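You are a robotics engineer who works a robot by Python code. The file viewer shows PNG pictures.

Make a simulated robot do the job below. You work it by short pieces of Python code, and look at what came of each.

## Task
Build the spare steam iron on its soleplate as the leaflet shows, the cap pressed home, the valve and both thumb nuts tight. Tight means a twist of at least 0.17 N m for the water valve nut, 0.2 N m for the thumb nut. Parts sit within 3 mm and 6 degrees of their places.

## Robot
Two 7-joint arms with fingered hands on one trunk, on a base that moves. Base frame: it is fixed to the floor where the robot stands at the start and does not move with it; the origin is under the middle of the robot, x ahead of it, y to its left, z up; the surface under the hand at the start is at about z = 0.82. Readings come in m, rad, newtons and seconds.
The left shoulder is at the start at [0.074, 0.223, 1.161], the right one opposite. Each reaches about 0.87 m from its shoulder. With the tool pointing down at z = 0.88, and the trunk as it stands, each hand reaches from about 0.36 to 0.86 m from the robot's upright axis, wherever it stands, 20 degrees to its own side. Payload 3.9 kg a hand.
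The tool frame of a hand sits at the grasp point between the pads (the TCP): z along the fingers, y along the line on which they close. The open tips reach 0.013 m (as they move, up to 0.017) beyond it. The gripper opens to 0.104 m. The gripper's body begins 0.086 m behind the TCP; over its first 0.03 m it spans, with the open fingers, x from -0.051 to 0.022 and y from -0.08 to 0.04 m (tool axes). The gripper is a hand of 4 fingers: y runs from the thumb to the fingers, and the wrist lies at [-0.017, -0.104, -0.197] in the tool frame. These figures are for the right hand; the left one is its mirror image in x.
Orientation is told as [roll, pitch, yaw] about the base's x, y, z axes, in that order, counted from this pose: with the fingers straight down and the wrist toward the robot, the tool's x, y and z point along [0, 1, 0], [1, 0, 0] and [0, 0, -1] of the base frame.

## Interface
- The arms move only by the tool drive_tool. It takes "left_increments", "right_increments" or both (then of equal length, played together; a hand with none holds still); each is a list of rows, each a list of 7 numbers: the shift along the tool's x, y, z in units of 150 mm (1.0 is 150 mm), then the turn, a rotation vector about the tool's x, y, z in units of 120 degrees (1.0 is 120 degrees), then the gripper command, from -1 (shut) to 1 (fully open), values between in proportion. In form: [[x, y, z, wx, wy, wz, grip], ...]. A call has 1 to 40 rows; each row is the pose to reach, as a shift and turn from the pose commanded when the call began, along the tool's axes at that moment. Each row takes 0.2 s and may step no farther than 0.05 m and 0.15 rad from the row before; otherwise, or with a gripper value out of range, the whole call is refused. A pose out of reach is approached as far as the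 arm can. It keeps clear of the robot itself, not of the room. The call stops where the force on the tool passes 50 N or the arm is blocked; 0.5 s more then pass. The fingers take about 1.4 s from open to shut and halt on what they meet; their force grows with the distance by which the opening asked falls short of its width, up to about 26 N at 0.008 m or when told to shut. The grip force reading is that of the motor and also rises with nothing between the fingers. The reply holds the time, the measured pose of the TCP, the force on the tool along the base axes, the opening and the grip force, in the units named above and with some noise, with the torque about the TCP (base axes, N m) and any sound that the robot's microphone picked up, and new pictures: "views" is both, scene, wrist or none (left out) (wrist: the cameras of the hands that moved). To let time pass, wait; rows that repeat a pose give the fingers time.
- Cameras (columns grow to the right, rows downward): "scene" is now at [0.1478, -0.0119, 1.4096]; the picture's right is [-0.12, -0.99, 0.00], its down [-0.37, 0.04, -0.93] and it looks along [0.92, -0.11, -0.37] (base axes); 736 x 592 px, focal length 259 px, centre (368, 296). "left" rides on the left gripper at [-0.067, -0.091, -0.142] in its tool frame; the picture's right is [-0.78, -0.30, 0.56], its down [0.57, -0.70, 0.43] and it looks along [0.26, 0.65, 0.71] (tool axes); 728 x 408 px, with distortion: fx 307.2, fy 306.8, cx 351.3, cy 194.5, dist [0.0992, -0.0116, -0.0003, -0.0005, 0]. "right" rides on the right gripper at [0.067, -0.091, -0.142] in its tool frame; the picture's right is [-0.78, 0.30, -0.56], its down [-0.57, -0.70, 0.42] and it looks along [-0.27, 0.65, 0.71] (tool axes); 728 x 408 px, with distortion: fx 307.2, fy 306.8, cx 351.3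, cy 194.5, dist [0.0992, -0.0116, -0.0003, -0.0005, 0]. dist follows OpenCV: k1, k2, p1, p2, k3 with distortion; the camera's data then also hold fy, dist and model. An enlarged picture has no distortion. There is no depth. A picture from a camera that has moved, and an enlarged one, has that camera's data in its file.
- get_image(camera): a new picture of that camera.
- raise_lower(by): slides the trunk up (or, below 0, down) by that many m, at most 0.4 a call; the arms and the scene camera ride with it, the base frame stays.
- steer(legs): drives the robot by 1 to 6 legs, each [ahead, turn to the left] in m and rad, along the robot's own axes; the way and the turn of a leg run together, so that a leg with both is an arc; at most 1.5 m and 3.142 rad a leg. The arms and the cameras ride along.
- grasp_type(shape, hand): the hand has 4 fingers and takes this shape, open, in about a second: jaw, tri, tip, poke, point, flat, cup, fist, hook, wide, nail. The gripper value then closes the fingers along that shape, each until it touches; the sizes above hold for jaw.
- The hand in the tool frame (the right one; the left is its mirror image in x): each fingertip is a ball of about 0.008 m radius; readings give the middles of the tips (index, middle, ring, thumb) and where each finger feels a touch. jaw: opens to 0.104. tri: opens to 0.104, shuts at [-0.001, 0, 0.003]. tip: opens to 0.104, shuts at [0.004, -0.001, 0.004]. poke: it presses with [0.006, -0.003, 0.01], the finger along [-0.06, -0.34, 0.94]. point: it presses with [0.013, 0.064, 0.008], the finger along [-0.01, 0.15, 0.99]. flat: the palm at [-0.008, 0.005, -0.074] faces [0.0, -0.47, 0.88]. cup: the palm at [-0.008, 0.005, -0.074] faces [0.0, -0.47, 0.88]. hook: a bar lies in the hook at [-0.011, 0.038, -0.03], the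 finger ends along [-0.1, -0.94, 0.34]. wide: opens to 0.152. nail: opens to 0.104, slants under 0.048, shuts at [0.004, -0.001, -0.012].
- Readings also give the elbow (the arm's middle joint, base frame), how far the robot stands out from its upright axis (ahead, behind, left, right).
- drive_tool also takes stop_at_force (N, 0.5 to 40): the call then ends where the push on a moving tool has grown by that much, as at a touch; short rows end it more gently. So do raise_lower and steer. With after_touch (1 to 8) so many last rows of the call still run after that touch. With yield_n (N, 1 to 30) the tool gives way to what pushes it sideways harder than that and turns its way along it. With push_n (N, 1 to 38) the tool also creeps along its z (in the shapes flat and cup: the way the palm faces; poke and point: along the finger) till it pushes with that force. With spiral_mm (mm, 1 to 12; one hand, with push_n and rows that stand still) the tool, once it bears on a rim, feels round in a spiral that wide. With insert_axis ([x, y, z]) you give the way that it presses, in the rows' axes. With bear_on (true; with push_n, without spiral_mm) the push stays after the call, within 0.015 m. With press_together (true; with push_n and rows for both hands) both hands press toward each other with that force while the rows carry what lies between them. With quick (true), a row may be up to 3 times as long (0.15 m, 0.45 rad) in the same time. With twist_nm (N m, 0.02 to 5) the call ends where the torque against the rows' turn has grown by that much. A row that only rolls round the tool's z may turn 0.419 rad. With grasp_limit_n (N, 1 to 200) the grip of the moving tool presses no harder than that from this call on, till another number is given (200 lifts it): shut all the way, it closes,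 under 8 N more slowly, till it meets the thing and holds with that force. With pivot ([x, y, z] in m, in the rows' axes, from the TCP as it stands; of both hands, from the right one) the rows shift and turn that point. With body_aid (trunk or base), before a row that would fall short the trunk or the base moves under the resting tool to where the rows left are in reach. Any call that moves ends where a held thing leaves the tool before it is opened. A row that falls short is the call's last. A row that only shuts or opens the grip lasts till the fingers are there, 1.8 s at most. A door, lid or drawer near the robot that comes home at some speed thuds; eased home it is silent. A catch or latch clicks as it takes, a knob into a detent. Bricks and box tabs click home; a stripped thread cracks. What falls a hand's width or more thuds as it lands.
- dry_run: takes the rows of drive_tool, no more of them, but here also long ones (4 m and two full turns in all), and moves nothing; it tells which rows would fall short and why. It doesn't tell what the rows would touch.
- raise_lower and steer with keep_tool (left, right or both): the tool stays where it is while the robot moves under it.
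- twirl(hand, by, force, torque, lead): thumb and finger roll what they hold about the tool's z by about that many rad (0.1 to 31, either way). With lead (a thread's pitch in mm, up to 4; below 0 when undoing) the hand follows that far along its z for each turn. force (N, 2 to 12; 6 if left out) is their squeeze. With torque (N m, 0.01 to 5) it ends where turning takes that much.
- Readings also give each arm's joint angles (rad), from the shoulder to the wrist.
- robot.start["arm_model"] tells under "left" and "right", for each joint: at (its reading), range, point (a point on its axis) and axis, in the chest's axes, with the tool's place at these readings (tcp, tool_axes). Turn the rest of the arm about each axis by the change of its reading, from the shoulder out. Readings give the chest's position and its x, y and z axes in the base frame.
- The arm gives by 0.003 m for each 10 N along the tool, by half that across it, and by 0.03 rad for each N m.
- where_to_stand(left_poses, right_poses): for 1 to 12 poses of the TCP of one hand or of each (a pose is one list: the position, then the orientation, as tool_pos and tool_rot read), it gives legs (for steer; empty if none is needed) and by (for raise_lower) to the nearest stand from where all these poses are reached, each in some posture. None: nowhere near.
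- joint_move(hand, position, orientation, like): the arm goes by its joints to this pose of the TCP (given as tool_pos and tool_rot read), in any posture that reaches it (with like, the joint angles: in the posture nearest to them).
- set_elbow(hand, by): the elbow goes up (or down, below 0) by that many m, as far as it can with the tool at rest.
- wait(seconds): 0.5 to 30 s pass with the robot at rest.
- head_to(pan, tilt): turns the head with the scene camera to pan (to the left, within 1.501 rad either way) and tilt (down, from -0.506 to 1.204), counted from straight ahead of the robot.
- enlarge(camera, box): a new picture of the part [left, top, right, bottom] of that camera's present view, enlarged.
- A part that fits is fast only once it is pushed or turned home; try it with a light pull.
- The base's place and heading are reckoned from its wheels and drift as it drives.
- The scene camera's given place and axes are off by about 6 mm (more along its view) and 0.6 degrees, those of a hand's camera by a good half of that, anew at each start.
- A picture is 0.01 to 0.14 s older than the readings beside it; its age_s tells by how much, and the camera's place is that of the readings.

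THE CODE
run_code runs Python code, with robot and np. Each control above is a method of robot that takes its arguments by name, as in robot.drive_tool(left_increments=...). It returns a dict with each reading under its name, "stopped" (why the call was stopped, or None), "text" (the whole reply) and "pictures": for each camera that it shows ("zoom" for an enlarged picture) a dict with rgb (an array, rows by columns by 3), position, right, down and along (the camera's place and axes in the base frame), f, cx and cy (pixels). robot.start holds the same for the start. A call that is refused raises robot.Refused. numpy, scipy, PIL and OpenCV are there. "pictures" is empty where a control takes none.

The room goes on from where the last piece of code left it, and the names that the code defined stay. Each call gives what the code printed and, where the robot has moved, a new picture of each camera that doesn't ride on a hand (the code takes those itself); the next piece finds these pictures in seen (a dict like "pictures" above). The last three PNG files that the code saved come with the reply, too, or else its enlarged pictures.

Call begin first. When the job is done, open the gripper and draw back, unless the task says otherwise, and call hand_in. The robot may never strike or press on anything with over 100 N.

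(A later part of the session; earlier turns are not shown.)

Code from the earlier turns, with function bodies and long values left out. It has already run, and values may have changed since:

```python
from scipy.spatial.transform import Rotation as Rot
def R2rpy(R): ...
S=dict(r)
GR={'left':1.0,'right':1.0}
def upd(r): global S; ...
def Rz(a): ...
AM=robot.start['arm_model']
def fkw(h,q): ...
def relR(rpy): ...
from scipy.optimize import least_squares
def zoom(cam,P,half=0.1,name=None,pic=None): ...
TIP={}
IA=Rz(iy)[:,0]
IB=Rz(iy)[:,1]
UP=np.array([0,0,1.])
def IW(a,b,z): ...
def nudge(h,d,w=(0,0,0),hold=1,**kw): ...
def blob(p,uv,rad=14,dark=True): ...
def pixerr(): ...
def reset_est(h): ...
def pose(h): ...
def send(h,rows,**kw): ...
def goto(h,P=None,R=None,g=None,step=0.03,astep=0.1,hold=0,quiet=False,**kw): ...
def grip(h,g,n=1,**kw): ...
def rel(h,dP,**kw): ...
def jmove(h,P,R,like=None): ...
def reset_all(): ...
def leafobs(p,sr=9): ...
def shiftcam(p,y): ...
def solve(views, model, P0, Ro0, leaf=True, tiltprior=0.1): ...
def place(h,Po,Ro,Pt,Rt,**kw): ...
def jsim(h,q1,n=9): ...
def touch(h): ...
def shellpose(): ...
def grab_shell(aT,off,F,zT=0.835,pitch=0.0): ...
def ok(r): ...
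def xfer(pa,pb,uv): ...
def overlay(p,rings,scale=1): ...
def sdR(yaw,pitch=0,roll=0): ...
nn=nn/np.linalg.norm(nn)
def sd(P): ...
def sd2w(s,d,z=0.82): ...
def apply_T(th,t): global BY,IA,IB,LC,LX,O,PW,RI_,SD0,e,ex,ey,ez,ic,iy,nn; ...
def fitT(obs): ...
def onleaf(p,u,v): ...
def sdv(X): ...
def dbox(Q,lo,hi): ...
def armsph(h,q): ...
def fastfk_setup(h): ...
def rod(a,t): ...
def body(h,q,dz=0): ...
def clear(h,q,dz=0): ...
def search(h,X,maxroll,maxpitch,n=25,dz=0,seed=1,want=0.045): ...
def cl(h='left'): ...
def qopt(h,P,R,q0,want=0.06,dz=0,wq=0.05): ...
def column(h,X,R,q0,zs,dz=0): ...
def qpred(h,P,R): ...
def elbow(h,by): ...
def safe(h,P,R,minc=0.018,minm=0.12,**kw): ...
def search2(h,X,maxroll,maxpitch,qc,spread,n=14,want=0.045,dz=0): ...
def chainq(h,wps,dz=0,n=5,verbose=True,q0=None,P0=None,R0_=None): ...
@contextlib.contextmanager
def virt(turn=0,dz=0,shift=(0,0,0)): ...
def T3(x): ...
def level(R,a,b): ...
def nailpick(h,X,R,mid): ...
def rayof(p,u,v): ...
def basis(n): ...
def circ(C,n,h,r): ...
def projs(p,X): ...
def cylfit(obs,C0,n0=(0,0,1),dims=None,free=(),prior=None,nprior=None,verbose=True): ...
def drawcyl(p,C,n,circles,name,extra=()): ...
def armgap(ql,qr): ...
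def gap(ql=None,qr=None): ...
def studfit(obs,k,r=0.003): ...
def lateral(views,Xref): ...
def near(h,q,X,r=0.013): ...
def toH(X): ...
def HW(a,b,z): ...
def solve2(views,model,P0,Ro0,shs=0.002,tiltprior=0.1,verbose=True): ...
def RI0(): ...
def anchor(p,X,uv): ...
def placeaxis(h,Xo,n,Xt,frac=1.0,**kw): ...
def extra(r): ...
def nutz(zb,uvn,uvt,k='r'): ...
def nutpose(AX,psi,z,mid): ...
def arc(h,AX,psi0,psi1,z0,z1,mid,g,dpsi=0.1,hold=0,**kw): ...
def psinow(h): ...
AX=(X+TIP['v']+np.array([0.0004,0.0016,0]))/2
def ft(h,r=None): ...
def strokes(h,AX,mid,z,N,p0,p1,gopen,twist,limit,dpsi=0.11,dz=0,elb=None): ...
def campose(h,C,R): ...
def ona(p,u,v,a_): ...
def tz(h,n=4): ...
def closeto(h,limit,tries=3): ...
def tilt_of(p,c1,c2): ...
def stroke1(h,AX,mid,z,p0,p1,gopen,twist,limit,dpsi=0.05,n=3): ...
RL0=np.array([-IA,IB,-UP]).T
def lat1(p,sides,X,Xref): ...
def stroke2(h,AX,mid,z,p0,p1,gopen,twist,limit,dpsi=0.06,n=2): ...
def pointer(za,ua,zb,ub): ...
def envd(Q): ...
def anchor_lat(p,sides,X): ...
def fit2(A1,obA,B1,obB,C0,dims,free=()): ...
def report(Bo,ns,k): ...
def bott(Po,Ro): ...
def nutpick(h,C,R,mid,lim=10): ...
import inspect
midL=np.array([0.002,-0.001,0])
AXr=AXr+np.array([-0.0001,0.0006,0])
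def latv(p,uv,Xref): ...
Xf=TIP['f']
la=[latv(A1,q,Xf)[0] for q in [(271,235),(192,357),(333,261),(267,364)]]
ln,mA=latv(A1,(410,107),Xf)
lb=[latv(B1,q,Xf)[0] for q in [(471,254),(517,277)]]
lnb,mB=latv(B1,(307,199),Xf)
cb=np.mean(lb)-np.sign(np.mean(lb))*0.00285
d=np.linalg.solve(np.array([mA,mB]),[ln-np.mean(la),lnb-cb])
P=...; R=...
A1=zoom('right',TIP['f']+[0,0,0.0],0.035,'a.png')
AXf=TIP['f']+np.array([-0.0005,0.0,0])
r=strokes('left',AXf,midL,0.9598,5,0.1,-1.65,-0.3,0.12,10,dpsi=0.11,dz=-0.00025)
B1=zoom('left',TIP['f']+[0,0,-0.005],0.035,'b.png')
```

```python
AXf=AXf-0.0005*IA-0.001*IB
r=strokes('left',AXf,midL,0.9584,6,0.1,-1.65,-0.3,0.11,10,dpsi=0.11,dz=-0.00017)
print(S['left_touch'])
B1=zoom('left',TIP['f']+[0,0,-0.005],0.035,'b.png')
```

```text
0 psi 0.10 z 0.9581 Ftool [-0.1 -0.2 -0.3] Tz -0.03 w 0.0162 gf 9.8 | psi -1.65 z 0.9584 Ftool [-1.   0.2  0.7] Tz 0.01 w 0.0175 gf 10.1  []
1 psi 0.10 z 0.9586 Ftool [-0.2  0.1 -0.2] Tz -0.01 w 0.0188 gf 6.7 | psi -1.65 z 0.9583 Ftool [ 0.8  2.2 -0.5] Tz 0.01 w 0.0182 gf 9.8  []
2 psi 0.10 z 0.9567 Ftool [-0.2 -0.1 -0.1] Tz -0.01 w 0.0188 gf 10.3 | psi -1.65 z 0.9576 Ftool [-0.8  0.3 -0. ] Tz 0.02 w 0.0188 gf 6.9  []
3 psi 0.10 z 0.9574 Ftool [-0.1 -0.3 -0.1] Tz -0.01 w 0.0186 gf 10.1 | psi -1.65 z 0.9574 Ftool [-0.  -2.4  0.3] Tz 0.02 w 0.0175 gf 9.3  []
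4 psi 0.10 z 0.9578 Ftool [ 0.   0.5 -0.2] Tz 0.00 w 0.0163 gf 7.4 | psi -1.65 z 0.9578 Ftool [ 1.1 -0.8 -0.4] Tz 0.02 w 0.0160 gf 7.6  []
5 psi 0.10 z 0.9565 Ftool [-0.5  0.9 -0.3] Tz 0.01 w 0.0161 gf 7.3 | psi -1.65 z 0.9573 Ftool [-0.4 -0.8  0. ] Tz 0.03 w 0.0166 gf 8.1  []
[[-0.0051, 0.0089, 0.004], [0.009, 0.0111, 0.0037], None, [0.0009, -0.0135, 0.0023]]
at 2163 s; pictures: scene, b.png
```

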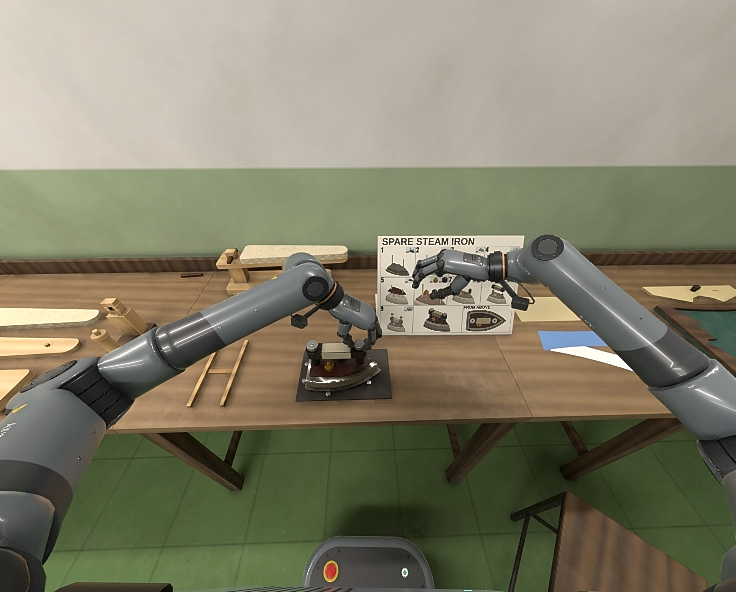

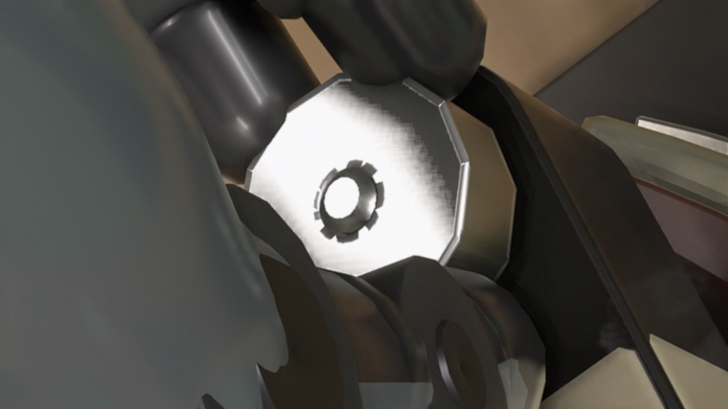

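```python
cl('left')
for k in range(6):
    st=stroke2('left',AXf,midL,0.9573,0.1,-1.55,-0.3,0.10,10,dpsi=0.09,n=1)
    if st[0] or st[1]>0.09: break
cl('left')
B1=zoom('left',TIP['f']+[0,0,-0.005],0.035,'b.png')
```

```text
q [ 0.81  0.8  -0.83  1.89  1.5  -1.2  -0.59] elbow [ 1.921 -0.118  1.132] tcp [1.565 0.101 0.957] [(0.017, 'iron', 'thumb'), (0.167, 'table', 'index'), (0.169, 'leaf', 'palm')]
psi 0.10 z 0.9568 Ftool [-0.4 -0.2  0.2] Tz -0.02 w 0.0173 gf 9.8 | psi -1.55 z 0.9566 Ftool [ 2.4 -0.8 -0. ] Tz 0.05 w 0.0172 gf 8.6  T [ 0.03 -0.03  0.01] F [ 2.1  0.1 -0.2] [] 
    touch [[-0.0042, 0.0098, 0.0042], [0.008, 0.0121, 0.0038], None, [0.0001, -0.0133, 0.0028]]
psi 0.10 z 0.9570 Ftool [-0.6  0.4  0. ] Tz -0.01 w 0.0161 gf 7.6 | psi -1.55 z 0.9580 Ftool [-1.8 -0.7 -0.9] Tz 0.02 w 0.0164 gf 7.3  T [0.04 0.02 0.04] F [-1.   1.9 -0.1] [] 
    touch [[-0.0034, 0.0099, 0.0054], [0.0079, 0.0111, 0.0023], None, [0.0002, -0.0138, 0.0029]]
psi 0.10 z 0.9576 Ftool [-0.  -0.8 -0.1] Tz 0.00 w 0.0184 gf 9.1 | psi -1.55 z 0.9572 Ftool [ 0.8 -4.  -0.8] Tz 0.02 w 0.0186 gf 9.9  T [ 0.01 -0.03  0.04] F [ 2.9  1.9 -0.2] [] 
    touch [[-0.0036, 0.0107, 0.003], [0.0077, 0.0125, 0.0027], None, [-0.0006, -0.012, 0.0026]]
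psi 0.10 z 0.9562 Ftool [ 0.   0.1 -0.4] Tz -0.02 w 0.0222 gf 7.6 | psi -1.55 z 0.9568 Ftool [-2.3 -1.3  0.2] Tz 0.07 w 0.0195 gf 10.2  T [ 0.   -0.01  0.05] F [0.  3.4 0.2] [] 
    touch [[-0.0045, 0.0102, 0.0029], [0.0091, 0.0127, 0.0046], None, [-0.0001, -0.0122, 0.0032]]
psi 0.10 z 0.9583 Ftool [-0.9 -0.   0. ] Tz 0.00 w 0.0160 gf 7.0 | psi -1.48 z 0.9569 Ftool [-1.6 -0.5  0.1] Tz 0.06 w 0.0174 gf 9.8 stopped in row 19 (left hand): the torque grew by the amount asked; the commanded pose is now the measured one T [0.   0.02 0.09] F [-1.3  1.6  0. ] [] 
    touch [[-0.0048, 0.008, 0.0038], [0.0104, 0.0118, 0.0034], None, [0.0023, -0.0131, 0.0023]]
   q [ 0.87  0.91 -0.96  1.97  1.43 -1.03 -0.35] elbow [ 1.946 -0.121  1.157] tcp [1.565 0.101 0.957] [(0.017, 'iron', 'thumb'), (0.166, 'leaf', 'palm'), (0.168, 'table', 'index')]
at 2220 s; pictures: scene, b.png
```

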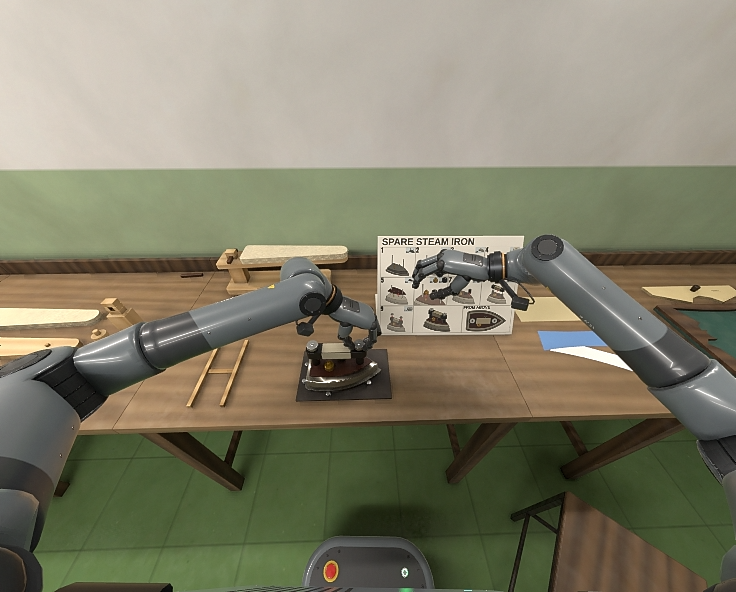

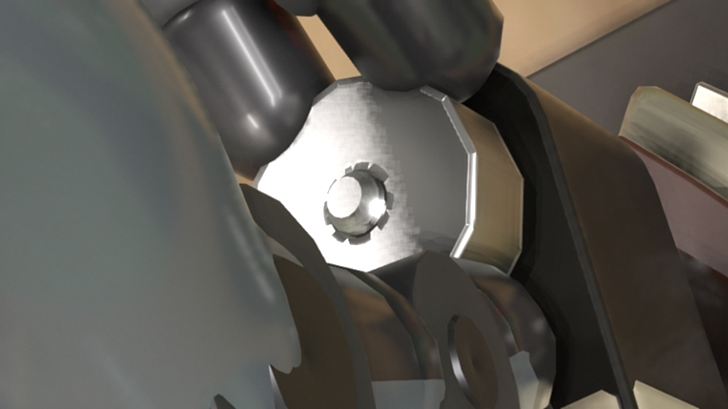

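```python
Z0=zoom('scene',IW(0,0,0.87),0.14,'s0.png')
st=stroke2('left',AXf,midL,0.9570,-0.2,-1.5,-0.3,0.24,20,dpsi=0.05,n=3)
Z1=zoom('scene',IW(0,0,0.87),0.14,'s1.png')
B1=zoom('left',TIP['f']+[0,0,-0.005],0.035,'b.png')
```

```text
psi -0.20 z 0.9577 Ftool [-1.6  0.7 -0.1] Tz 0.03 w 0.0154 gf 20.3 | psi -1.50 z 0.9558 Ftool [ 2.3 -0.3 -0.3] Tz 0.28 w 0.0132 gf 20.0  T [-0.03   0.007  0.247] F [ 1.9 -0.8  0.7] [] 
    touch [[-0.0058, 0.0098, 0.0049], [0.0081, 0.01, 0.0036], None, [-0.0001, -0.014, 0.0029]]
at 2237 s; pictures: scene, s0.png, s1.png, b.png
```

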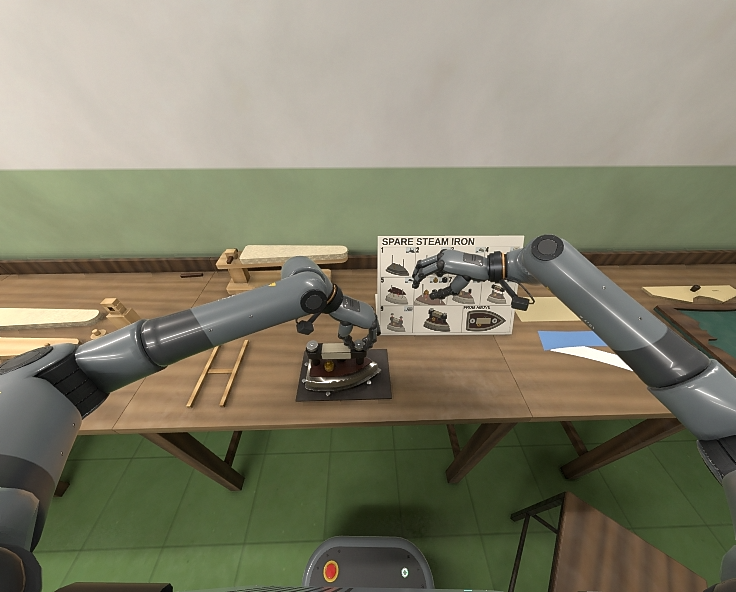

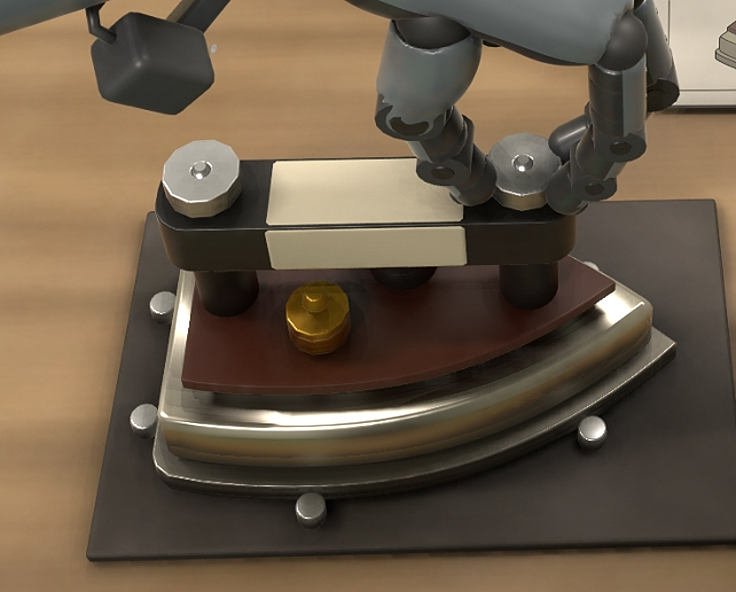

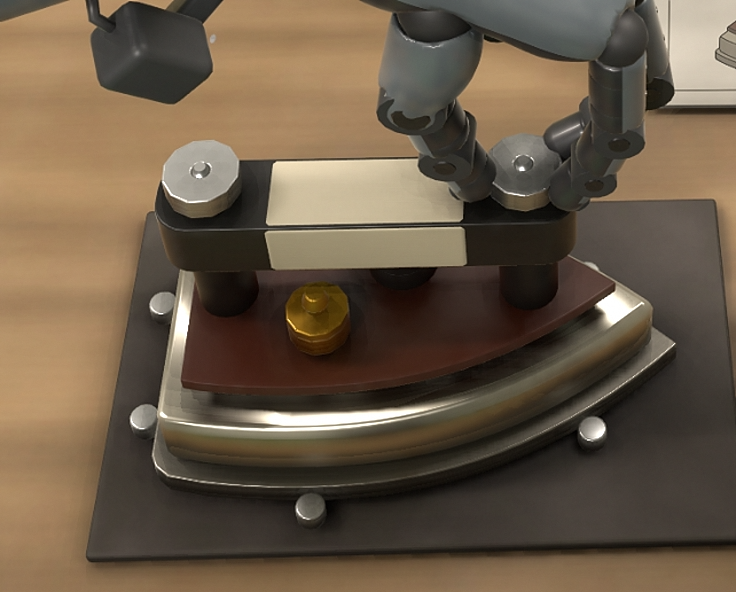

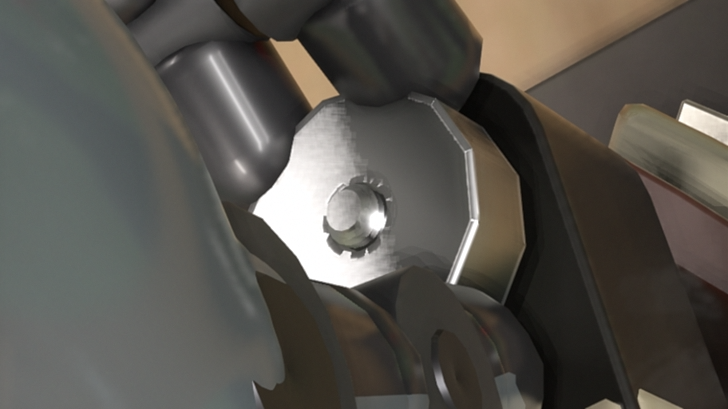

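```python
def tonut(AX,psi,z=0.957):
    send('left',[[0,0,0,0,0,0,-0.25]]); GR['left']=-0.25
    ok(rel('left',[0,0,0.028],step=0.007,quiet=True))
    P,R=nutpose(AX,psi,z+0.028,midL); ok(goto('left',P,R,step=0.015,astep=0.08,quiet=True))
    P[2]=z+0.001; r=goto('left',P,R,step=0.004,stop_at_force=3); ok(r)
tonut(AXr,-0.1)
st=stroke2('left',AXr,midL,0.9570,-0.1,-1.4,-0.3,0.25,20,dpsi=0.05,n=3)
Z1=zoom('scene',IW(0,0,0.87),0.14,'s1.png')
B1=zoom('left',TIP['r']+[0,0,-0.005],0.035,'b.png')
```

```text
left t 2246.1 pos [1.5142 0.9298 0.9582] rot [-0.003  0.004 -0.741] F [-0.1, -0.9, -0.4] T [0.01, 0.04, 0.0] w 0.0391 gf 0.0 stop 
psi -0.10 z 0.9563 Ftool [ 0.5  0.9 -0.1] Tz 0.02 w 0.0175 gf 13.9 | psi -1.40 z 0.9571 Ftool [2.3 1.2 0.8] Tz 0.22 w 0.0153 gf 19.9  T [-0.017 -0.007  0.24 ] F [ 1.1 -1.5 -1.2] [] 
    touch [[-0.0051, 0.0101, 0.0035], [0.0086, 0.0086, 0.0039], None, [-0.0004, -0.0142, 0.0019]]
at 2259 s; pictures: scene, s1.png, b.png
```

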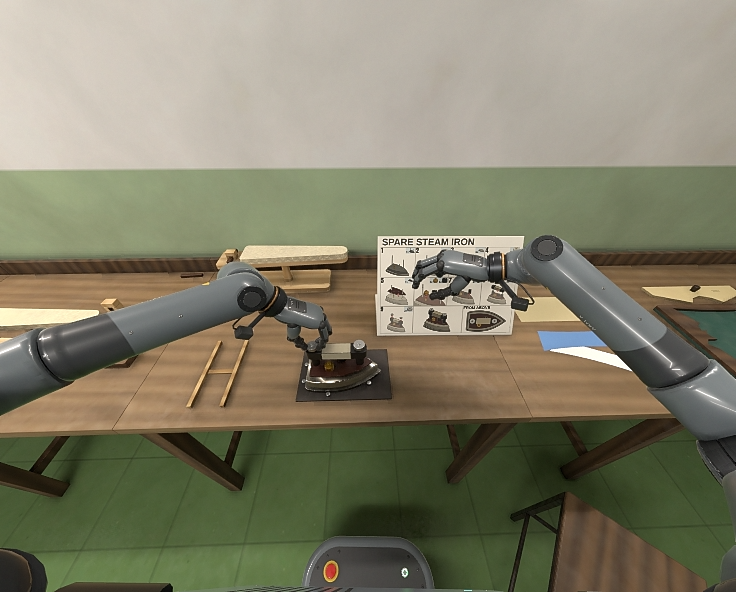

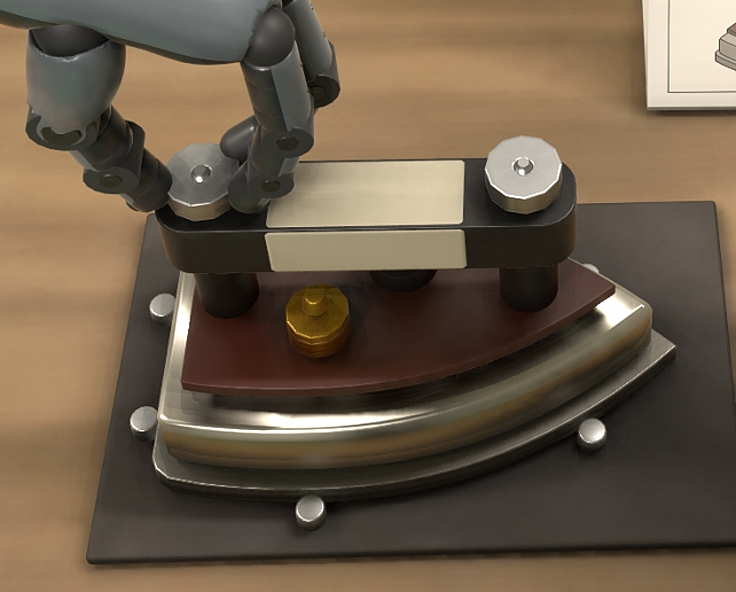

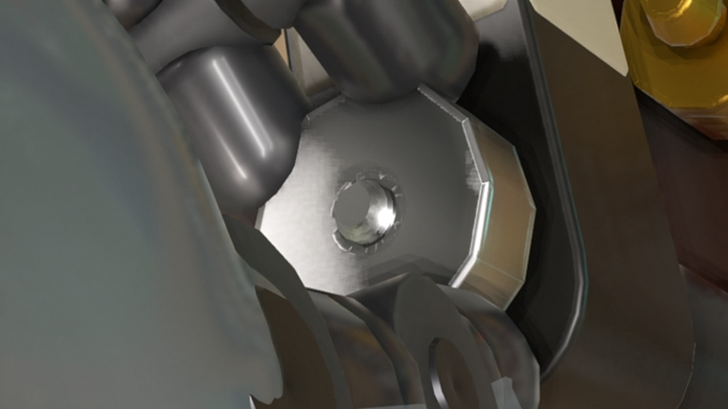

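```python
def creep(h,AX,mid,z,p0,p1,limit,target,dp=0.12,gopen=-0.3,n=2):
    send(h,[[0,0,0,0,0,0,gopen]]); GR[h]=gopen
    arc(h,AX,psinow(h),p0,pose(h)[0][2],z,mid,gopen,dpsi=0.14,hold=1)
    r=closeto(h,limit,4); print(ft(h,r))
    p=p0
    while p-dp>=p1-1e-6:
        r=arc(h,AX,p,p-dp,z,z,mid,-1,dpsi=0.04,hold=1); p-=dp
        hd_=[l for l in r['text'].split('\n') if 'heard' in l]
        T1,F1=tz(h,n); Tm=(T1[2]*n+r[h+'_torque'][2])/(n+1)
        print('psi %.2f Tz %.3f F'%(p,Tm),F1.round(1),'w %.4f gf %.1f'%(S[h+'_grip_width'],S[h+'_finger_force']),hd_,r['stopped'] or '')
        if Tm>=target or hd_ or r['stopped']: break
    print(S[h+'_touch'])
    return Tm
creep('left',AXr,midL,0.9570,-0.2,-1.4,22,0.29)
B1=zoom('left',TIP['r']+[0,0,-0.005],0.035,'b.png')
```

```text
psi -0.20 z 0.9577 Ftool [-0.1 -0.2 -0.2] Tz 0.05 w 0.0167 gf 21.6
psi -0.32 Tz 0.143 F [-0.2  1.2  0.5] w 0.0154 gf 21.5 [] 
psi -0.44 Tz 0.143 F [-0.5  0.6  0.2] w 0.0166 gf 22.3 [] 
psi -0.56 Tz 0.190 F [2.4 1.2 0.6] w 0.0148 gf 22.2 [] 
psi -0.68 Tz 0.243 F [2.7 0.8 0.6] w 0.0144 gf 21.8 [] 
psi -0.80 Tz 0.237 F [2.3 0.2 0.6] w 0.0160 gf 22.1 [] 
psi -0.92 Tz 0.250 F [2.7 0.5 0.3] w 0.0164 gf 22.4 [] 
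psi -1.04 Tz 0.277 F [ 4.1 -0.5  0.8] w 0.0166 gf 22.2 [] 
psi -1.16 Tz 0.317 F [ 4.4 -0.5  0.2] w 0.0166 gf 22.6 [] 
[[-0.0055, 0.0115, 0.0043], [0.0086, 0.0098, 0.0041], None, [0.0017, -0.0131, 0.0018]]
at 2281 s; pictures: scene, b.png
```

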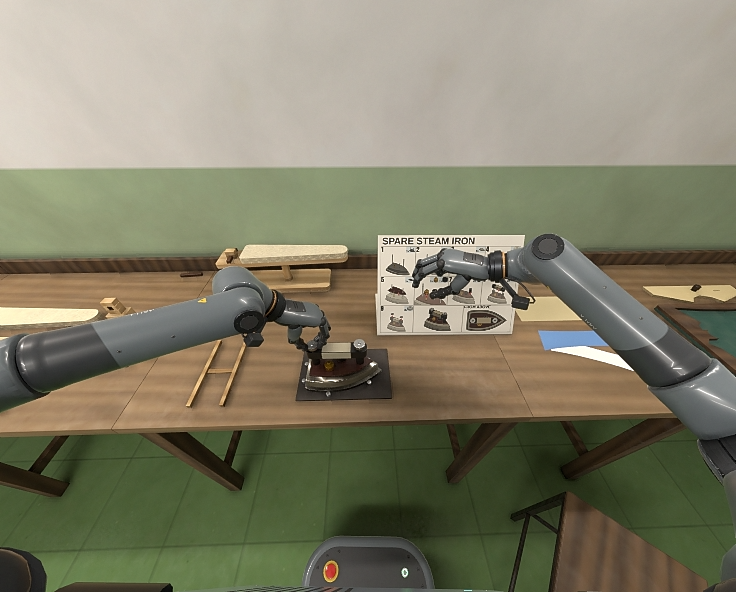

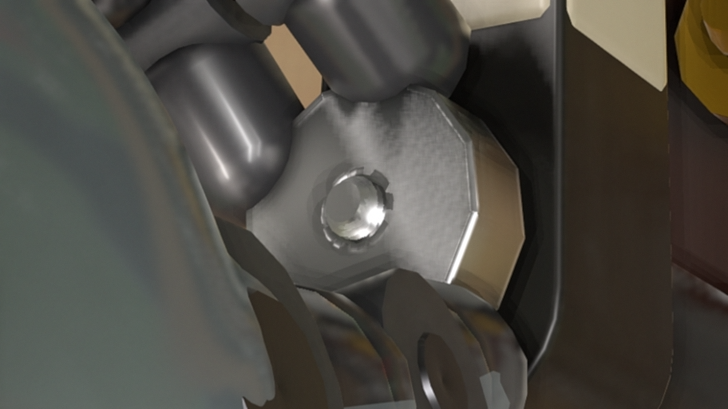

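```python
r=arc('left',AXr,-1.16,-1.06,0.957,0.957,midL,-1,dpsi=0.05)
tonut(AXf,-0.2)
creep('left',AXf,midL,0.9570,-0.2,-1.55,22,0.29)
cl('left')
Z1=zoom('scene',IW(0,0,0.87),0.14,'s1.png')
```

```text
left t 2289.1 pos [1.4476 0.8383 0.9574] rot [ 0.002  0.002 -0.847] F [0.5, -0.8, -0.2] T [-0.02, 0.01, -0.01] w 0.0406 gf 0.1 stop 
psi -0.20 z 0.9560 Ftool [-0.6  0.1 -0.3] Tz 0.08 w 0.0157 gf 21.8
psi -0.32 Tz 0.163 F [-2.1 -1.5 -0.1] w 0.0154 gf 21.5 [] 
psi -0.44 Tz 0.247 F [-3.5 -2.4  0.1] w 0.0142 gf 21.8 [] 
psi -0.56 Tz 0.207 F [-3.1 -1.1  0. ] w 0.0143 gf 21.7 [] 
psi -0.68 Tz 0.237 F [-5.6  0.2  0. ] w 0.0143 gf 21.6 [] 
psi -0.80 Tz 0.210 F [-6.   0.1  0.1] w 0.0143 gf 22.0 [] 
psi -0.92 Tz 0.263 F [-6.   0.6  0.2] w 0.0143 gf 21.9 [] 
psi -1.04 Tz 0.277 F [-5.8  0.4 -0.1] w 0.0144 gf 21.7 [] 
psi -1.16 Tz 0.317 F [-6.4  3.9 -0.2] w 0.0145 gf 21.8 [] 
[[-0.0046, 0.0105, 0.0035], [0.0089, 0.0107, 0.0036], None, [0.0018, -0.0135, 0.0035]]
   q [ 0.96  1.02 -1.16  2.09  1.17 -0.84  0.17] elbow [ 1.957 -0.123  1.184] tcp [1.564 0.102 0.957] [(0.021, 'iron', 'thumb'), (0.167, 'leaf', 'palm'), (0.17, 'table', 'index')]
at 2309 s; pictures: scene, s1.png
```

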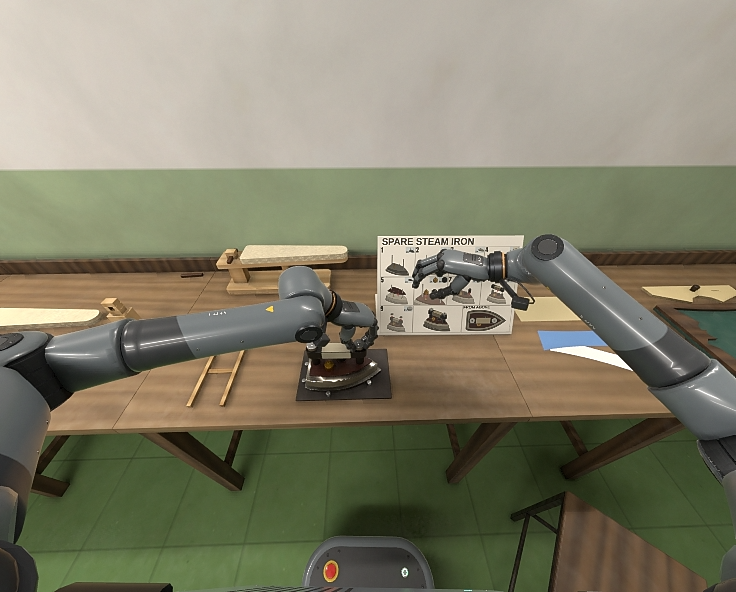

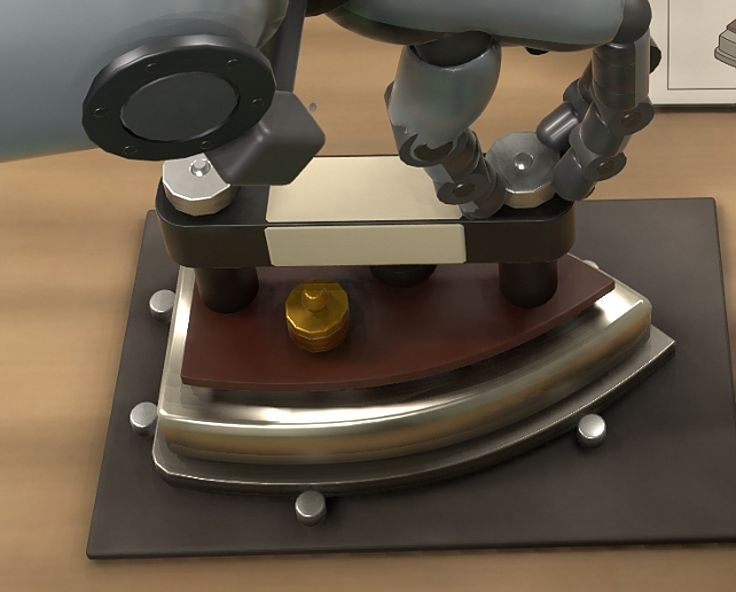

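```python
r=arc('left',AXf,-1.16,-1.06,0.957,0.957,midL,-1,dpsi=0.05)
send('left',[[0,0,0,0,0,0,-0.25]]); GR['left']=-0.25
r=rel('left',[0,0,0.06],step=0.008); extra(r)
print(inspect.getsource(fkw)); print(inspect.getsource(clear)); print(AM['left']['range']); print(AM['right']['range'])
print(S['left_joint angles'],S['right_joint angles'])
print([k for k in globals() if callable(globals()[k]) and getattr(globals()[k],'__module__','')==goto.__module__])
```

```text
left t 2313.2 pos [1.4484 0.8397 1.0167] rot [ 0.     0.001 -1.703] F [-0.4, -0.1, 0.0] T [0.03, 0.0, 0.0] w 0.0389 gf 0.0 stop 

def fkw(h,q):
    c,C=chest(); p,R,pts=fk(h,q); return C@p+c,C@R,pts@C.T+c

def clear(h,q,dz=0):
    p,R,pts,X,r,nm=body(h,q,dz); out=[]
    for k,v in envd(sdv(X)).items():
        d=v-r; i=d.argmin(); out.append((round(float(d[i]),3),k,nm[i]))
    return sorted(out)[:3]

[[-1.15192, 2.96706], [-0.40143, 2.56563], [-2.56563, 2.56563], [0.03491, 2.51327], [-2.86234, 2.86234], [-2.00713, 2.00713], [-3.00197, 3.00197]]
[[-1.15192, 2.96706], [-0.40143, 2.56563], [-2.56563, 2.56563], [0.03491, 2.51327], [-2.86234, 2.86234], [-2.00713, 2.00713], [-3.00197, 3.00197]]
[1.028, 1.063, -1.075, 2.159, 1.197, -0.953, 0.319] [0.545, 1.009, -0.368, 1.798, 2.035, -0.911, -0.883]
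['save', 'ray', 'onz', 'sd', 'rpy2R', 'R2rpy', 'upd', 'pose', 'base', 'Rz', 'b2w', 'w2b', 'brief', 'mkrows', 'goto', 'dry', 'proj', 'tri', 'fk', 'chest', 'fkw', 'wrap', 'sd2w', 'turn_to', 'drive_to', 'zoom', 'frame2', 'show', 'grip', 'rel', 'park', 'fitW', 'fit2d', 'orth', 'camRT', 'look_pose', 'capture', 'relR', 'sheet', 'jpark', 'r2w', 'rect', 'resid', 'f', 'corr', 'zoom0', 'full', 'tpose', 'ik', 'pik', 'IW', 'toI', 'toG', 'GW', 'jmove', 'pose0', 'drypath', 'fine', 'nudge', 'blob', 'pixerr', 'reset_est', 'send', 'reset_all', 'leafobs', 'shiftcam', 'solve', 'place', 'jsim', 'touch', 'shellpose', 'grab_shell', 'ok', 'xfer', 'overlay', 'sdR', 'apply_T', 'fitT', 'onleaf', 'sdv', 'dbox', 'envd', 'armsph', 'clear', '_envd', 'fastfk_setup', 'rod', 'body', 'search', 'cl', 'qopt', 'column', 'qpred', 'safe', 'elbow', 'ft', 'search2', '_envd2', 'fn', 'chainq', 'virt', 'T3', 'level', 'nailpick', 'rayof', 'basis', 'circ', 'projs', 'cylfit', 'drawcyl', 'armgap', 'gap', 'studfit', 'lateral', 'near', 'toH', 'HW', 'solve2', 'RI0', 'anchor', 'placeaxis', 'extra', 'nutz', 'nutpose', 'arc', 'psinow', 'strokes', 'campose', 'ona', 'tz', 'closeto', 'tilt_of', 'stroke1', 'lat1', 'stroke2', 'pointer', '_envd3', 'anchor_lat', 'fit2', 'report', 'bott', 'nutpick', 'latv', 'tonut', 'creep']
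at 2313 s; pictures: scene
```

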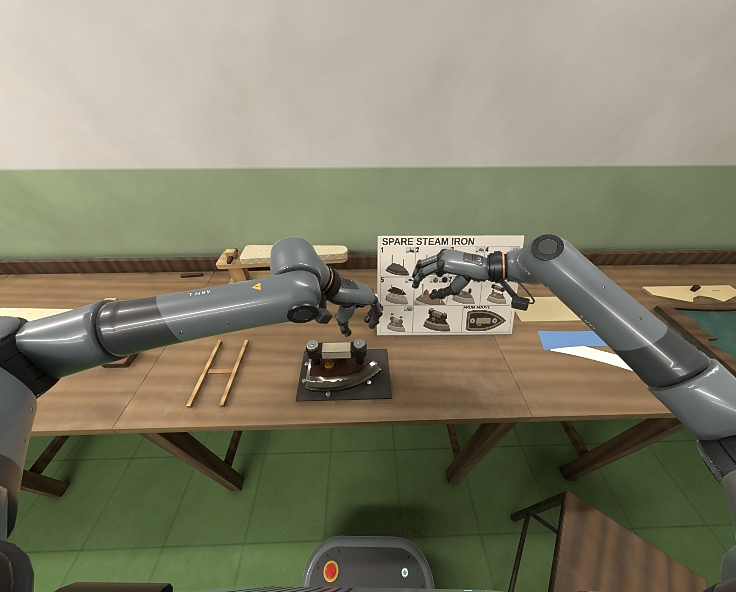

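```python
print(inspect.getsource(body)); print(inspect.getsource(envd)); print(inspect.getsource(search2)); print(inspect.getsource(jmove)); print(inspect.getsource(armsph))
VC=IW(-0.0199,-0.0187,0.8925); print(VC,AX,sd(VC))
def Rv(psi,th,sg):
    y=sg*IA; z=IB*np.sin(th)-UP*np.cos(th); x=np.cross(y,z)
    return Rz(psi)@np.c_[x,y,z]
def ikq(h,P,R,q0,off=np.zeros(3)):
    lim=np.array(AM[h]['range']); qp=np.clip(q0,lim[:,0]+1e-3,lim[:,1]-1e-3)
    def f(x):
        o=fkw(h,x); return np.r_[(o[0]+off-P)*10,Rot.from_matrix(R.T@o[1]).as_rotvec()*2,(x-qp)*0.01]
    s=least_squares(f,qp,bounds=(lim[:,0],lim[:,1])); q=s.x
    return q,np.linalg.norm(s.fun[:6]),np.minimum(q-lim[:,0],lim[:,1]-q).min()
rng=np.random.default_rng(0)
es=sd2w(1,0,0)-sd2w(0,0,0); ed=sd2w(0,1,0)-sd2w(0,0,0)
import time; t0=time.time()
for h in ('left','right'):
  lim=np.array(AM[h]['range'])
  for sg in (1,-1):
    for back in (0,0.15):
        off=-ed*back; best=None
        for k in range(8):
            q0=np.array(S[h+'_joint angles']) if k==0 else lim[:,0]+(lim[:,1]-lim[:,0])*(0.15+0.7*rng.random(7))
            q,e,m=ikq(h,VC,Rv(0.15,1.05,sg),q0,off)
            if e>0.02: continue
            q1,e1,m1=ikq(h,VC,Rv(0.5,1.05,sg),q,off); q2,e2,m2=ikq(h,VC,Rv(-0.2,1.05,sg),q,off)
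            mm=min(m,m1,m2)-10*max(0,e1-0.02)-10*max(0,e2-0.02)
            el=sd(fkw(h,q)[2][3]+off)
            if best is None or mm>best[0]: best=(round(mm,2),q.round(2),el.round(2))
        print(h,sg,back,best)
print(time.time()-t0)
```

```text
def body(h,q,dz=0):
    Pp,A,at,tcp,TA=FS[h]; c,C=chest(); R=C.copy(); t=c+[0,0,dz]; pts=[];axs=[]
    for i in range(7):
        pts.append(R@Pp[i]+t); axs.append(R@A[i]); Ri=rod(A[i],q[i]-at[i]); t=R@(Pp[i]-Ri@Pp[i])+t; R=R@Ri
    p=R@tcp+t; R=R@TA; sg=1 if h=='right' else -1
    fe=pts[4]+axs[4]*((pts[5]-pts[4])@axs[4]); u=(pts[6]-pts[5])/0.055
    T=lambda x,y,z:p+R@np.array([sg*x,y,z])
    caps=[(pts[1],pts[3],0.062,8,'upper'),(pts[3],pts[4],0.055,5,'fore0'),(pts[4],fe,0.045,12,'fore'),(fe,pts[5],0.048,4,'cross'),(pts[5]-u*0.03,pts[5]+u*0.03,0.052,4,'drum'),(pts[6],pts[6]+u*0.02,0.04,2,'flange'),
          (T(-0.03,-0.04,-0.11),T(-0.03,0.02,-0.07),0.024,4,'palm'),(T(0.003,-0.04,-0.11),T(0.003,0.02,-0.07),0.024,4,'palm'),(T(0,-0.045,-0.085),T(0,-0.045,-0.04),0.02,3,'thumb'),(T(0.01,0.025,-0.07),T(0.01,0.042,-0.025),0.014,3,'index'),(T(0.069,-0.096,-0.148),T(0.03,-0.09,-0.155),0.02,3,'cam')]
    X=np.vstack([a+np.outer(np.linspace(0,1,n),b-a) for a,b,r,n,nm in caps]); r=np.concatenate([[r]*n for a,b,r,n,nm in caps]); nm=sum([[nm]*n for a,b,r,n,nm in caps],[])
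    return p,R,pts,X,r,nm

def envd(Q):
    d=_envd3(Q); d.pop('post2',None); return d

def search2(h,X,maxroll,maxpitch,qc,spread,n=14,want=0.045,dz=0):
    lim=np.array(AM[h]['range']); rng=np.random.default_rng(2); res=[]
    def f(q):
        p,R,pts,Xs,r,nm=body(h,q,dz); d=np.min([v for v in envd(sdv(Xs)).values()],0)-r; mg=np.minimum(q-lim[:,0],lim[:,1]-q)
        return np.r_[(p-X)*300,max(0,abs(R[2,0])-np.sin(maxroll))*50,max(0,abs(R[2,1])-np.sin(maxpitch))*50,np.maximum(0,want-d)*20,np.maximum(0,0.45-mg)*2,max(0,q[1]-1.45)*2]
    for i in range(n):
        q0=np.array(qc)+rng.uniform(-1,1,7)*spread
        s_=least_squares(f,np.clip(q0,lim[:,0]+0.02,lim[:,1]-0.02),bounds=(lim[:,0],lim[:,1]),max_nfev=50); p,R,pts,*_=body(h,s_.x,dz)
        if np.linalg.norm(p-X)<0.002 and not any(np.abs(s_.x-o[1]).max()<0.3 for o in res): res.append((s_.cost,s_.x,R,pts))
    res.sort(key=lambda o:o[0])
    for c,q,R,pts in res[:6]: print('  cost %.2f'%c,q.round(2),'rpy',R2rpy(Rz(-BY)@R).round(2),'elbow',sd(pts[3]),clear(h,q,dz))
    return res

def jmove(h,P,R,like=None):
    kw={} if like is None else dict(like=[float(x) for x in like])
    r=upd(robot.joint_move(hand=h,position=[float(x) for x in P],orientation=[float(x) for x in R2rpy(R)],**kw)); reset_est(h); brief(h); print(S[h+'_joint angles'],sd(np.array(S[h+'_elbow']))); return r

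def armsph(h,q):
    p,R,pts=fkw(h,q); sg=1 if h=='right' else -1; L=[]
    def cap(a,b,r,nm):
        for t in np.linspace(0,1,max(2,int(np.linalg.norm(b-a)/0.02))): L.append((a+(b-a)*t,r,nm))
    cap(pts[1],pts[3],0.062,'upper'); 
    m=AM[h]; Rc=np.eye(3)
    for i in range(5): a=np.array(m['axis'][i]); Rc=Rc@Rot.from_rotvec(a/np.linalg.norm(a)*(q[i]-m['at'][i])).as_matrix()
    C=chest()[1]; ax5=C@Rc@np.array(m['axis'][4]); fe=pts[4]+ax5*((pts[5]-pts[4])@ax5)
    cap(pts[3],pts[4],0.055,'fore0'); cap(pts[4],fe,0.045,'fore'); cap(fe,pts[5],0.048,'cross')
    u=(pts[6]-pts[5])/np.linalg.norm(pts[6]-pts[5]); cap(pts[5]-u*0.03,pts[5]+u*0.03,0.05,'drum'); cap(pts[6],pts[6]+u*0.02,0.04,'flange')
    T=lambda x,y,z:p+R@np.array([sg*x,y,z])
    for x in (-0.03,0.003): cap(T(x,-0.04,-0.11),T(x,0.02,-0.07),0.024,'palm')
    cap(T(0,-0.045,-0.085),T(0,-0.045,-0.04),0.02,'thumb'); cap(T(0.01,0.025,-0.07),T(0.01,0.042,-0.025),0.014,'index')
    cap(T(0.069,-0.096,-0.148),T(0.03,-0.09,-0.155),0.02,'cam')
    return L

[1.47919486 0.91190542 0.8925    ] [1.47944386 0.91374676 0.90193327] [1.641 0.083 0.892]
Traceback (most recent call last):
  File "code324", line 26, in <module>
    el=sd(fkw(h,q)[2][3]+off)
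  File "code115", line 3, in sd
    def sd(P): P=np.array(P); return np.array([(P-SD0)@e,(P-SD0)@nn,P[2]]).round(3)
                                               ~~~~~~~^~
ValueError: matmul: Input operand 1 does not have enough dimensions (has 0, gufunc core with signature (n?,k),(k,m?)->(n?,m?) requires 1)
at 2313 s; pictures: none, as the robot has not moved
```

```python
e=es.copy(); print(sd(VC),sd(TIP['r']),e,nn)
def scan(th,opts):
  for h in ('left','right'):
   lim=np.array(AM[h]['range'])
   for sg in (1,-1):
    for (side,back,up) in opts:
        off=-ed*back+es*side+UP*up; best=None
        for k in range(7):
            q0=np.array(S[h+'_joint angles']) if k==0 else lim[:,0]+(lim[:,1]-lim[:,0])*(0.15+0.7*rng.random(7))
            q,er,m=ikq(h,VC,Rv(0.15,th,sg),q0,off)
            if er>0.02: continue
            q1,e1,m1=ikq(h,VC,Rv(0.5,th,sg),q,off); q2,e2,m2=ikq(h,VC,Rv(-0.2,th,sg),q,off)
            mm=min(m,m1,m2)-10*max(0,e1-0.02)-10*max(0,e2-0.02)
            el=sd(fkw(h,q)[2][3]+off)
            if best is None or mm>best[0]: best=(round(mm,2),q.round(2),el.round(2))
        print(h,sg,(side,back,up),best)
t0=time.time(); scan(1.05,[(0,0,0),(0,0.15,0)]); print(time.time()-t0)
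```

```text
[1.641 0.083 0.892] [1.678 0.1   0.958] [0.62894217 0.77745209 0.        ] [ 0.77745209 -0.62894217  0.        ]
left 1 (0, 0, 0) (np.float64(0.43), array([ 0.32,  1.1 , -1.2 ,  2.08, -0.74, -0.58,  0.45]), array([ 2.  , -0.25,  1.1 ]))
left 1 (0, 0.15, 0) (np.float64(0.86), array([ 0.57,  0.88, -1.14,  1.65, -0.45, -0.35,  0.31]), array([ 1.95, -0.33,  1.09]))
left -1 (0, 0, 0) (np.float64(0.0), array([ 1.39,  0.38, -2.09,  1.89,  0.84, -2.01, -2.08]), array([ 1.77, -0.04,  1.2 ]))
left -1 (0, 0.15, 0) (np.float64(0.0), array([ 0.28, -0.4 , -0.15,  1.42,  1.72,  1.3 , -0.65]), array([ 1.64, -0.4 ,  1.  ]))
right 1 (0, 0, 0) (np.float64(0.0), array([ 1.24, -0.02, -1.62,  1.34, -2.86,  1.97,  0.25]), array([ 1.41, -0.07,  1.14]))
right 1 (0, 0.15, 0) (np.float64(-1.68), array([ 0.54, -0.4 , -0.46,  1.05,  1.97,  1.33, -0.54]), array([ 1.46, -0.35,  1.03]))
right -1 (0, 0, 0) (np.float64(0.69), array([ 0.89,  0.7 , -1.63,  1.82, -0.6 , -0.52,  0.5 ]), array([ 1.18, -0.11,  1.11]))
right -1 (0, 0.15, 0) (np.float64(0.82), array([ 0.93,  0.52, -1.42,  1.29, -0.6 , -0.11,  0.53]), array([ 1.24, -0.24,  1.1 ]))
13.260144472122192
at 2313 s; pictures: none, as the robot has not moved
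```

```python
Rl=relR([0,-1.0,-1.3]); Pl=campose('left',IW(-0.30,-0.025,0.912),Rl); print(sd(Pl))
chainq('left',[(sd2w(1.70,0.13,1.03),Rz(-1.0)@RL0),(sd2w(1.82,0.16,0.99),Rl),(Pl,Rl)])
Rr=Rv(0.15,1.05,-1); Pr=VC-Rr[:,2]*0.07; print(sd(Pr),R2rpy(Rr))
P,R=pose('right')
qs=chainq('right',[(sd2w(1.50,0.08,1.05),R),(sd2w(1.58,0.02,1.0),Rr),(Pr,Rr),(VC,Rr),(VC,Rv(0.5,1.05,-1)),(VC,Rv(-0.2,1.05,-1))],n=8)
print(np.degrees(Rot.from_matrix(R.T@Rr).magnitude()))
```

```text
[1.776 0.175 0.912]
[1.7  0.13 1.03] [ 0.92  1.39 -0.94  2.13  1.54 -0.86 -0.02] mg 0.38 (0.073, 'iron', 'index') [(0.087, 'iron', 'index'), (0.222, 'leaf', 'index'), (0.241, 'table', 'index')]
[1.82 0.16 0.99] [ 0.37  0.91 -0.16  1.16  2.58 -1.42 -1.6 ] mg 0.29 (0.087, 'iron', 'index') [(0.144, 'iron', 'index'), (0.154, 'table', 'thumb'), (0.275, 'board', 'palm')]
[1.776 0.175 0.912] [ 0.47  0.73 -0.24  0.94  2.47 -1.44 -1.75] mg 0.39 (0.076, 'table', 'thumb') [(0.076, 'table', 'thumb'), (0.088, 'iron', 'index'), (0.25, 'board', 'palm')]
[1.629 0.024 0.927] [-1.05        0.          1.08144913]
[1.5  0.08 1.05] [ 0.42  1.12 -0.53  2.25  1.72 -0.57 -0.54] mg 0.27 (0.127, 'iron', 'index') [(0.127, 'iron', 'index'), (0.238, 'table', 'thumb'), (0.239, 'leaf', 'palm')]
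[1.58 0.02 1.  ] [ 0.22  0.74 -1.04  2.42 -0.01 -0.76 -0.63] mg 0.09 (0.1, 'iron', 'index') [(0.101, 'iron', 'thumb'), (0.19, 'table', 'index'), (0.286, 'leaf', 'thumb')]
[1.629 0.024 0.927] [ 0.17  0.53 -1.12  2.14 -0.18 -0.64 -0.63] mg 0.37 (0.067, 'iron', 'index') [(0.067, 'iron', 'index'), (0.117, 'table', 'index'), (0.253, 'leaf', 'thumb')]
[1.641 0.083 0.892] [ 0.28  0.46 -1.09  1.9  -0.09 -0.51 -0.64] mg 0.61 (0.014, 'iron', 'index') [(0.014, 'iron', 'index'), (0.082, 'table', 'index'), (0.189, 'leaf', 'thumb')]
[1.641 0.083 0.892] [ 0.7   0.75 -1.37  1.9   0.34 -0.17 -0.72] mg 0.61 (-0.002, 'iron', 'thumb') [(-0.002, 'iron', 'thumb'), (0.082, 'table', 'index'), (0.171, 'leaf', 'thumb')]
[1.641 0.083 0.892] [ 0.08  0.16 -1.02  1.77 -0.59 -0.7  -0.42] mg 0.56 (0.003, 'iron', 'thumb') [(0.014, 'iron', 'index'), (0.082, 'table', 'index'), (0.206, 'leaf', 'thumb')]
66.12508595740393
at 2313 s; pictures: none, as the robot has not moved
```

```python
ok(safe('left',sd2w(1.70,0.13,1.03),Rz(-1.0)@RL0,stop_at_force=8))
ok(safe('left',sd2w(1.82,0.16,0.99),Rl,stop_at_force=8))
ok(safe('left',Pl,Rl,stop_at_force=6))
upd(robot.grasp_type(shape='tip',hand='right')); GR['right']=1.0; reset_all()
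send('right',[[0,0,0,0,0,0,-0.38]]); GR['right']=-0.38
ok(safe('right',sd2w(1.50,0.08,1.05),pose('right')[1],stop_at_force=8))
ok(safe('right',sd2w(1.58,0.035,1.0),Rr,minm=0.05,stop_at_force=8))
ok(safe('right',Pr,Rr,stop_at_force=4))
print(S['right_fingertips'],S['right_grip_width'])
A1=zoom('left',VC+[0,0,0.02]-IB*0.03,0.10,'a.png'); B1=zoom('right',VC,0.08,'b.png')
```

```text
q [ 0.93  1.39 -0.94  2.12  1.56 -0.87 -0.04] elbow [ 2.019 -0.187  1.248] tcp [1.7   0.131 1.031] [(0.087, 'iron', 'index'), (0.221, 'leaf', 'index'), (0.241, 'table', 'index')]
   q [ 0.36  0.88 -0.09  1.18  2.51 -1.43 -1.57] elbow [ 1.976 -0.219  1.084] tcp [1.821 0.161 0.991] [(0.145, 'iron', 'index'), (0.155, 'table', 'thumb'), (0.274, 'board', 'palm')]
   q [ 0.44  0.7  -0.15  0.96  2.39 -1.46 -1.71] elbow [ 1.931 -0.189  1.059] tcp [1.776 0.175 0.912] [(0.078, 'table', 'thumb'), (0.09, 'iron', 'index'), (0.249, 'board', 'palm')]
   q [ 0.42  1.12 -0.53  2.25  1.73 -0.57 -0.55] elbow [ 1.072 -0.226  1.138] tcp [1.5   0.081 1.05 ] [(0.125, 'iron', 'index'), (0.237, 'leaf', 'palm'), (0.237, 'table', 'thumb')]
   q [ 0.3   0.77 -1.05  2.39  0.02 -0.75 -0.57] elbow [ 1.139 -0.243  1.038] tcp [1.581 0.036 1.001] [(0.089, 'iron', 'thumb'), (0.191, 'table', 'index'), (0.273, 'leaf', 'thumb')]
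   q [ 0.2   0.56 -1.15  2.14 -0.2  -0.64 -0.56] elbow [ 1.188 -0.27   0.996] tcp [1.629 0.023 0.927] [(0.066, 'iron', 'index'), (0.116, 'table', 'index'), (0.252, 'leaf', 'thumb')]
[[0.0091, 0.0229, 0.0045], [-0.0117, -0.0033, -0.0455], [-0.0291, -0.0069, -0.0536], [0.0003, -0.0257, 0.003]] 0.0316
at 2346 s; pictures: scene, a.png, b.png
```

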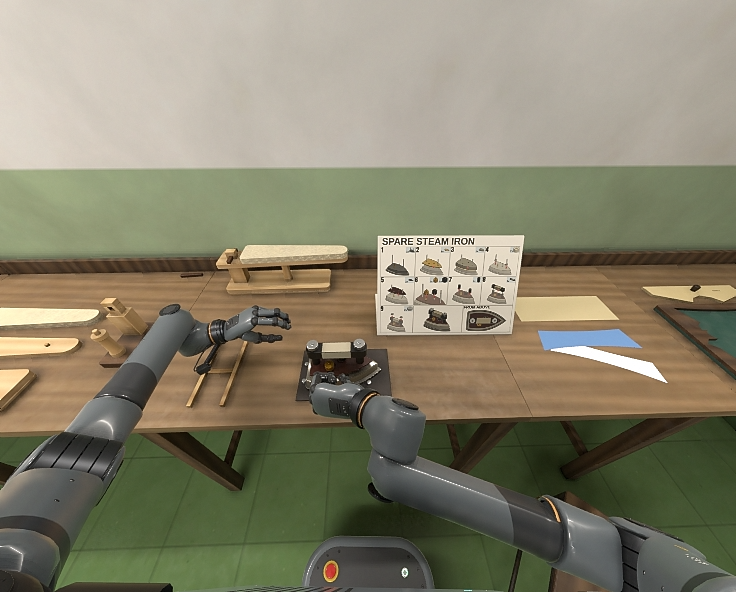

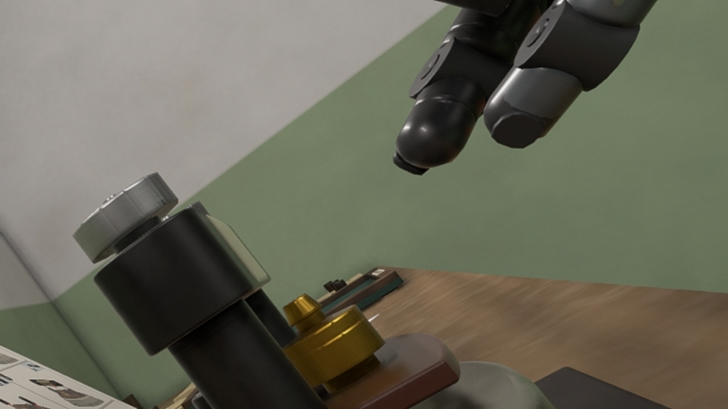

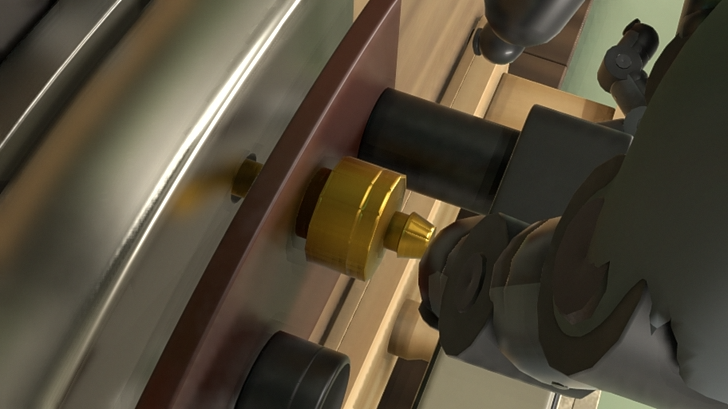

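```python
mid3=np.array([0.0045,-0.001,0.0035]); TH=1.03; DEL=0.215
def vpose(C,psi,back=0,th=None):
    R=Rv(psi,th or TH,-1)@Rot.from_rotvec([0,0,DEL]).as_matrix()
    return C-R@mid3-R[:,2]*back,R
VC=IW(-0.0199,-0.0187,0.893)
P,R=vpose(VC,0.15,0.055); ok(goto('right',P,R,step=0.006,astep=0.05,stop_at_force=3))
P,R=vpose(VC,0.15,0.028); r=goto('right',P,R,step=0.004,astep=0.05,stop_at_force=2.5); extra(r)
A1=zoom('left',VC+[0,0,0.02]-IB*0.02,0.10,'a.png'); B1=zoom('right',VC,0.05,'b.png'); Z1=zoom('scene',VC,0.10,'s1.png')
drawcyl(B1,VC,UP,[(0.005,0.0115),(-0.008,0.0115),(0.015,0.002)],'b.png')
```

```text
right t 2347.5 pos [1.4366 0.9349 0.9273] rot [-1.026 -0.182  0.974] F [-1.0, 0.7, -0.2] T [0.01, -0.01, 0.01] w 0.0316 gf 0.1 stop 
right t 2349.4 pos [1.4571 0.9242 0.9154] rot [-1.024 -0.183  0.974] F [-0.5, -0.4, -0.4] T [-0.02, 0.02, -0.01] w 0.0316 gf 0.0 stop
at 2349 s; pictures: scene, a.png, s1.png, b.png
```

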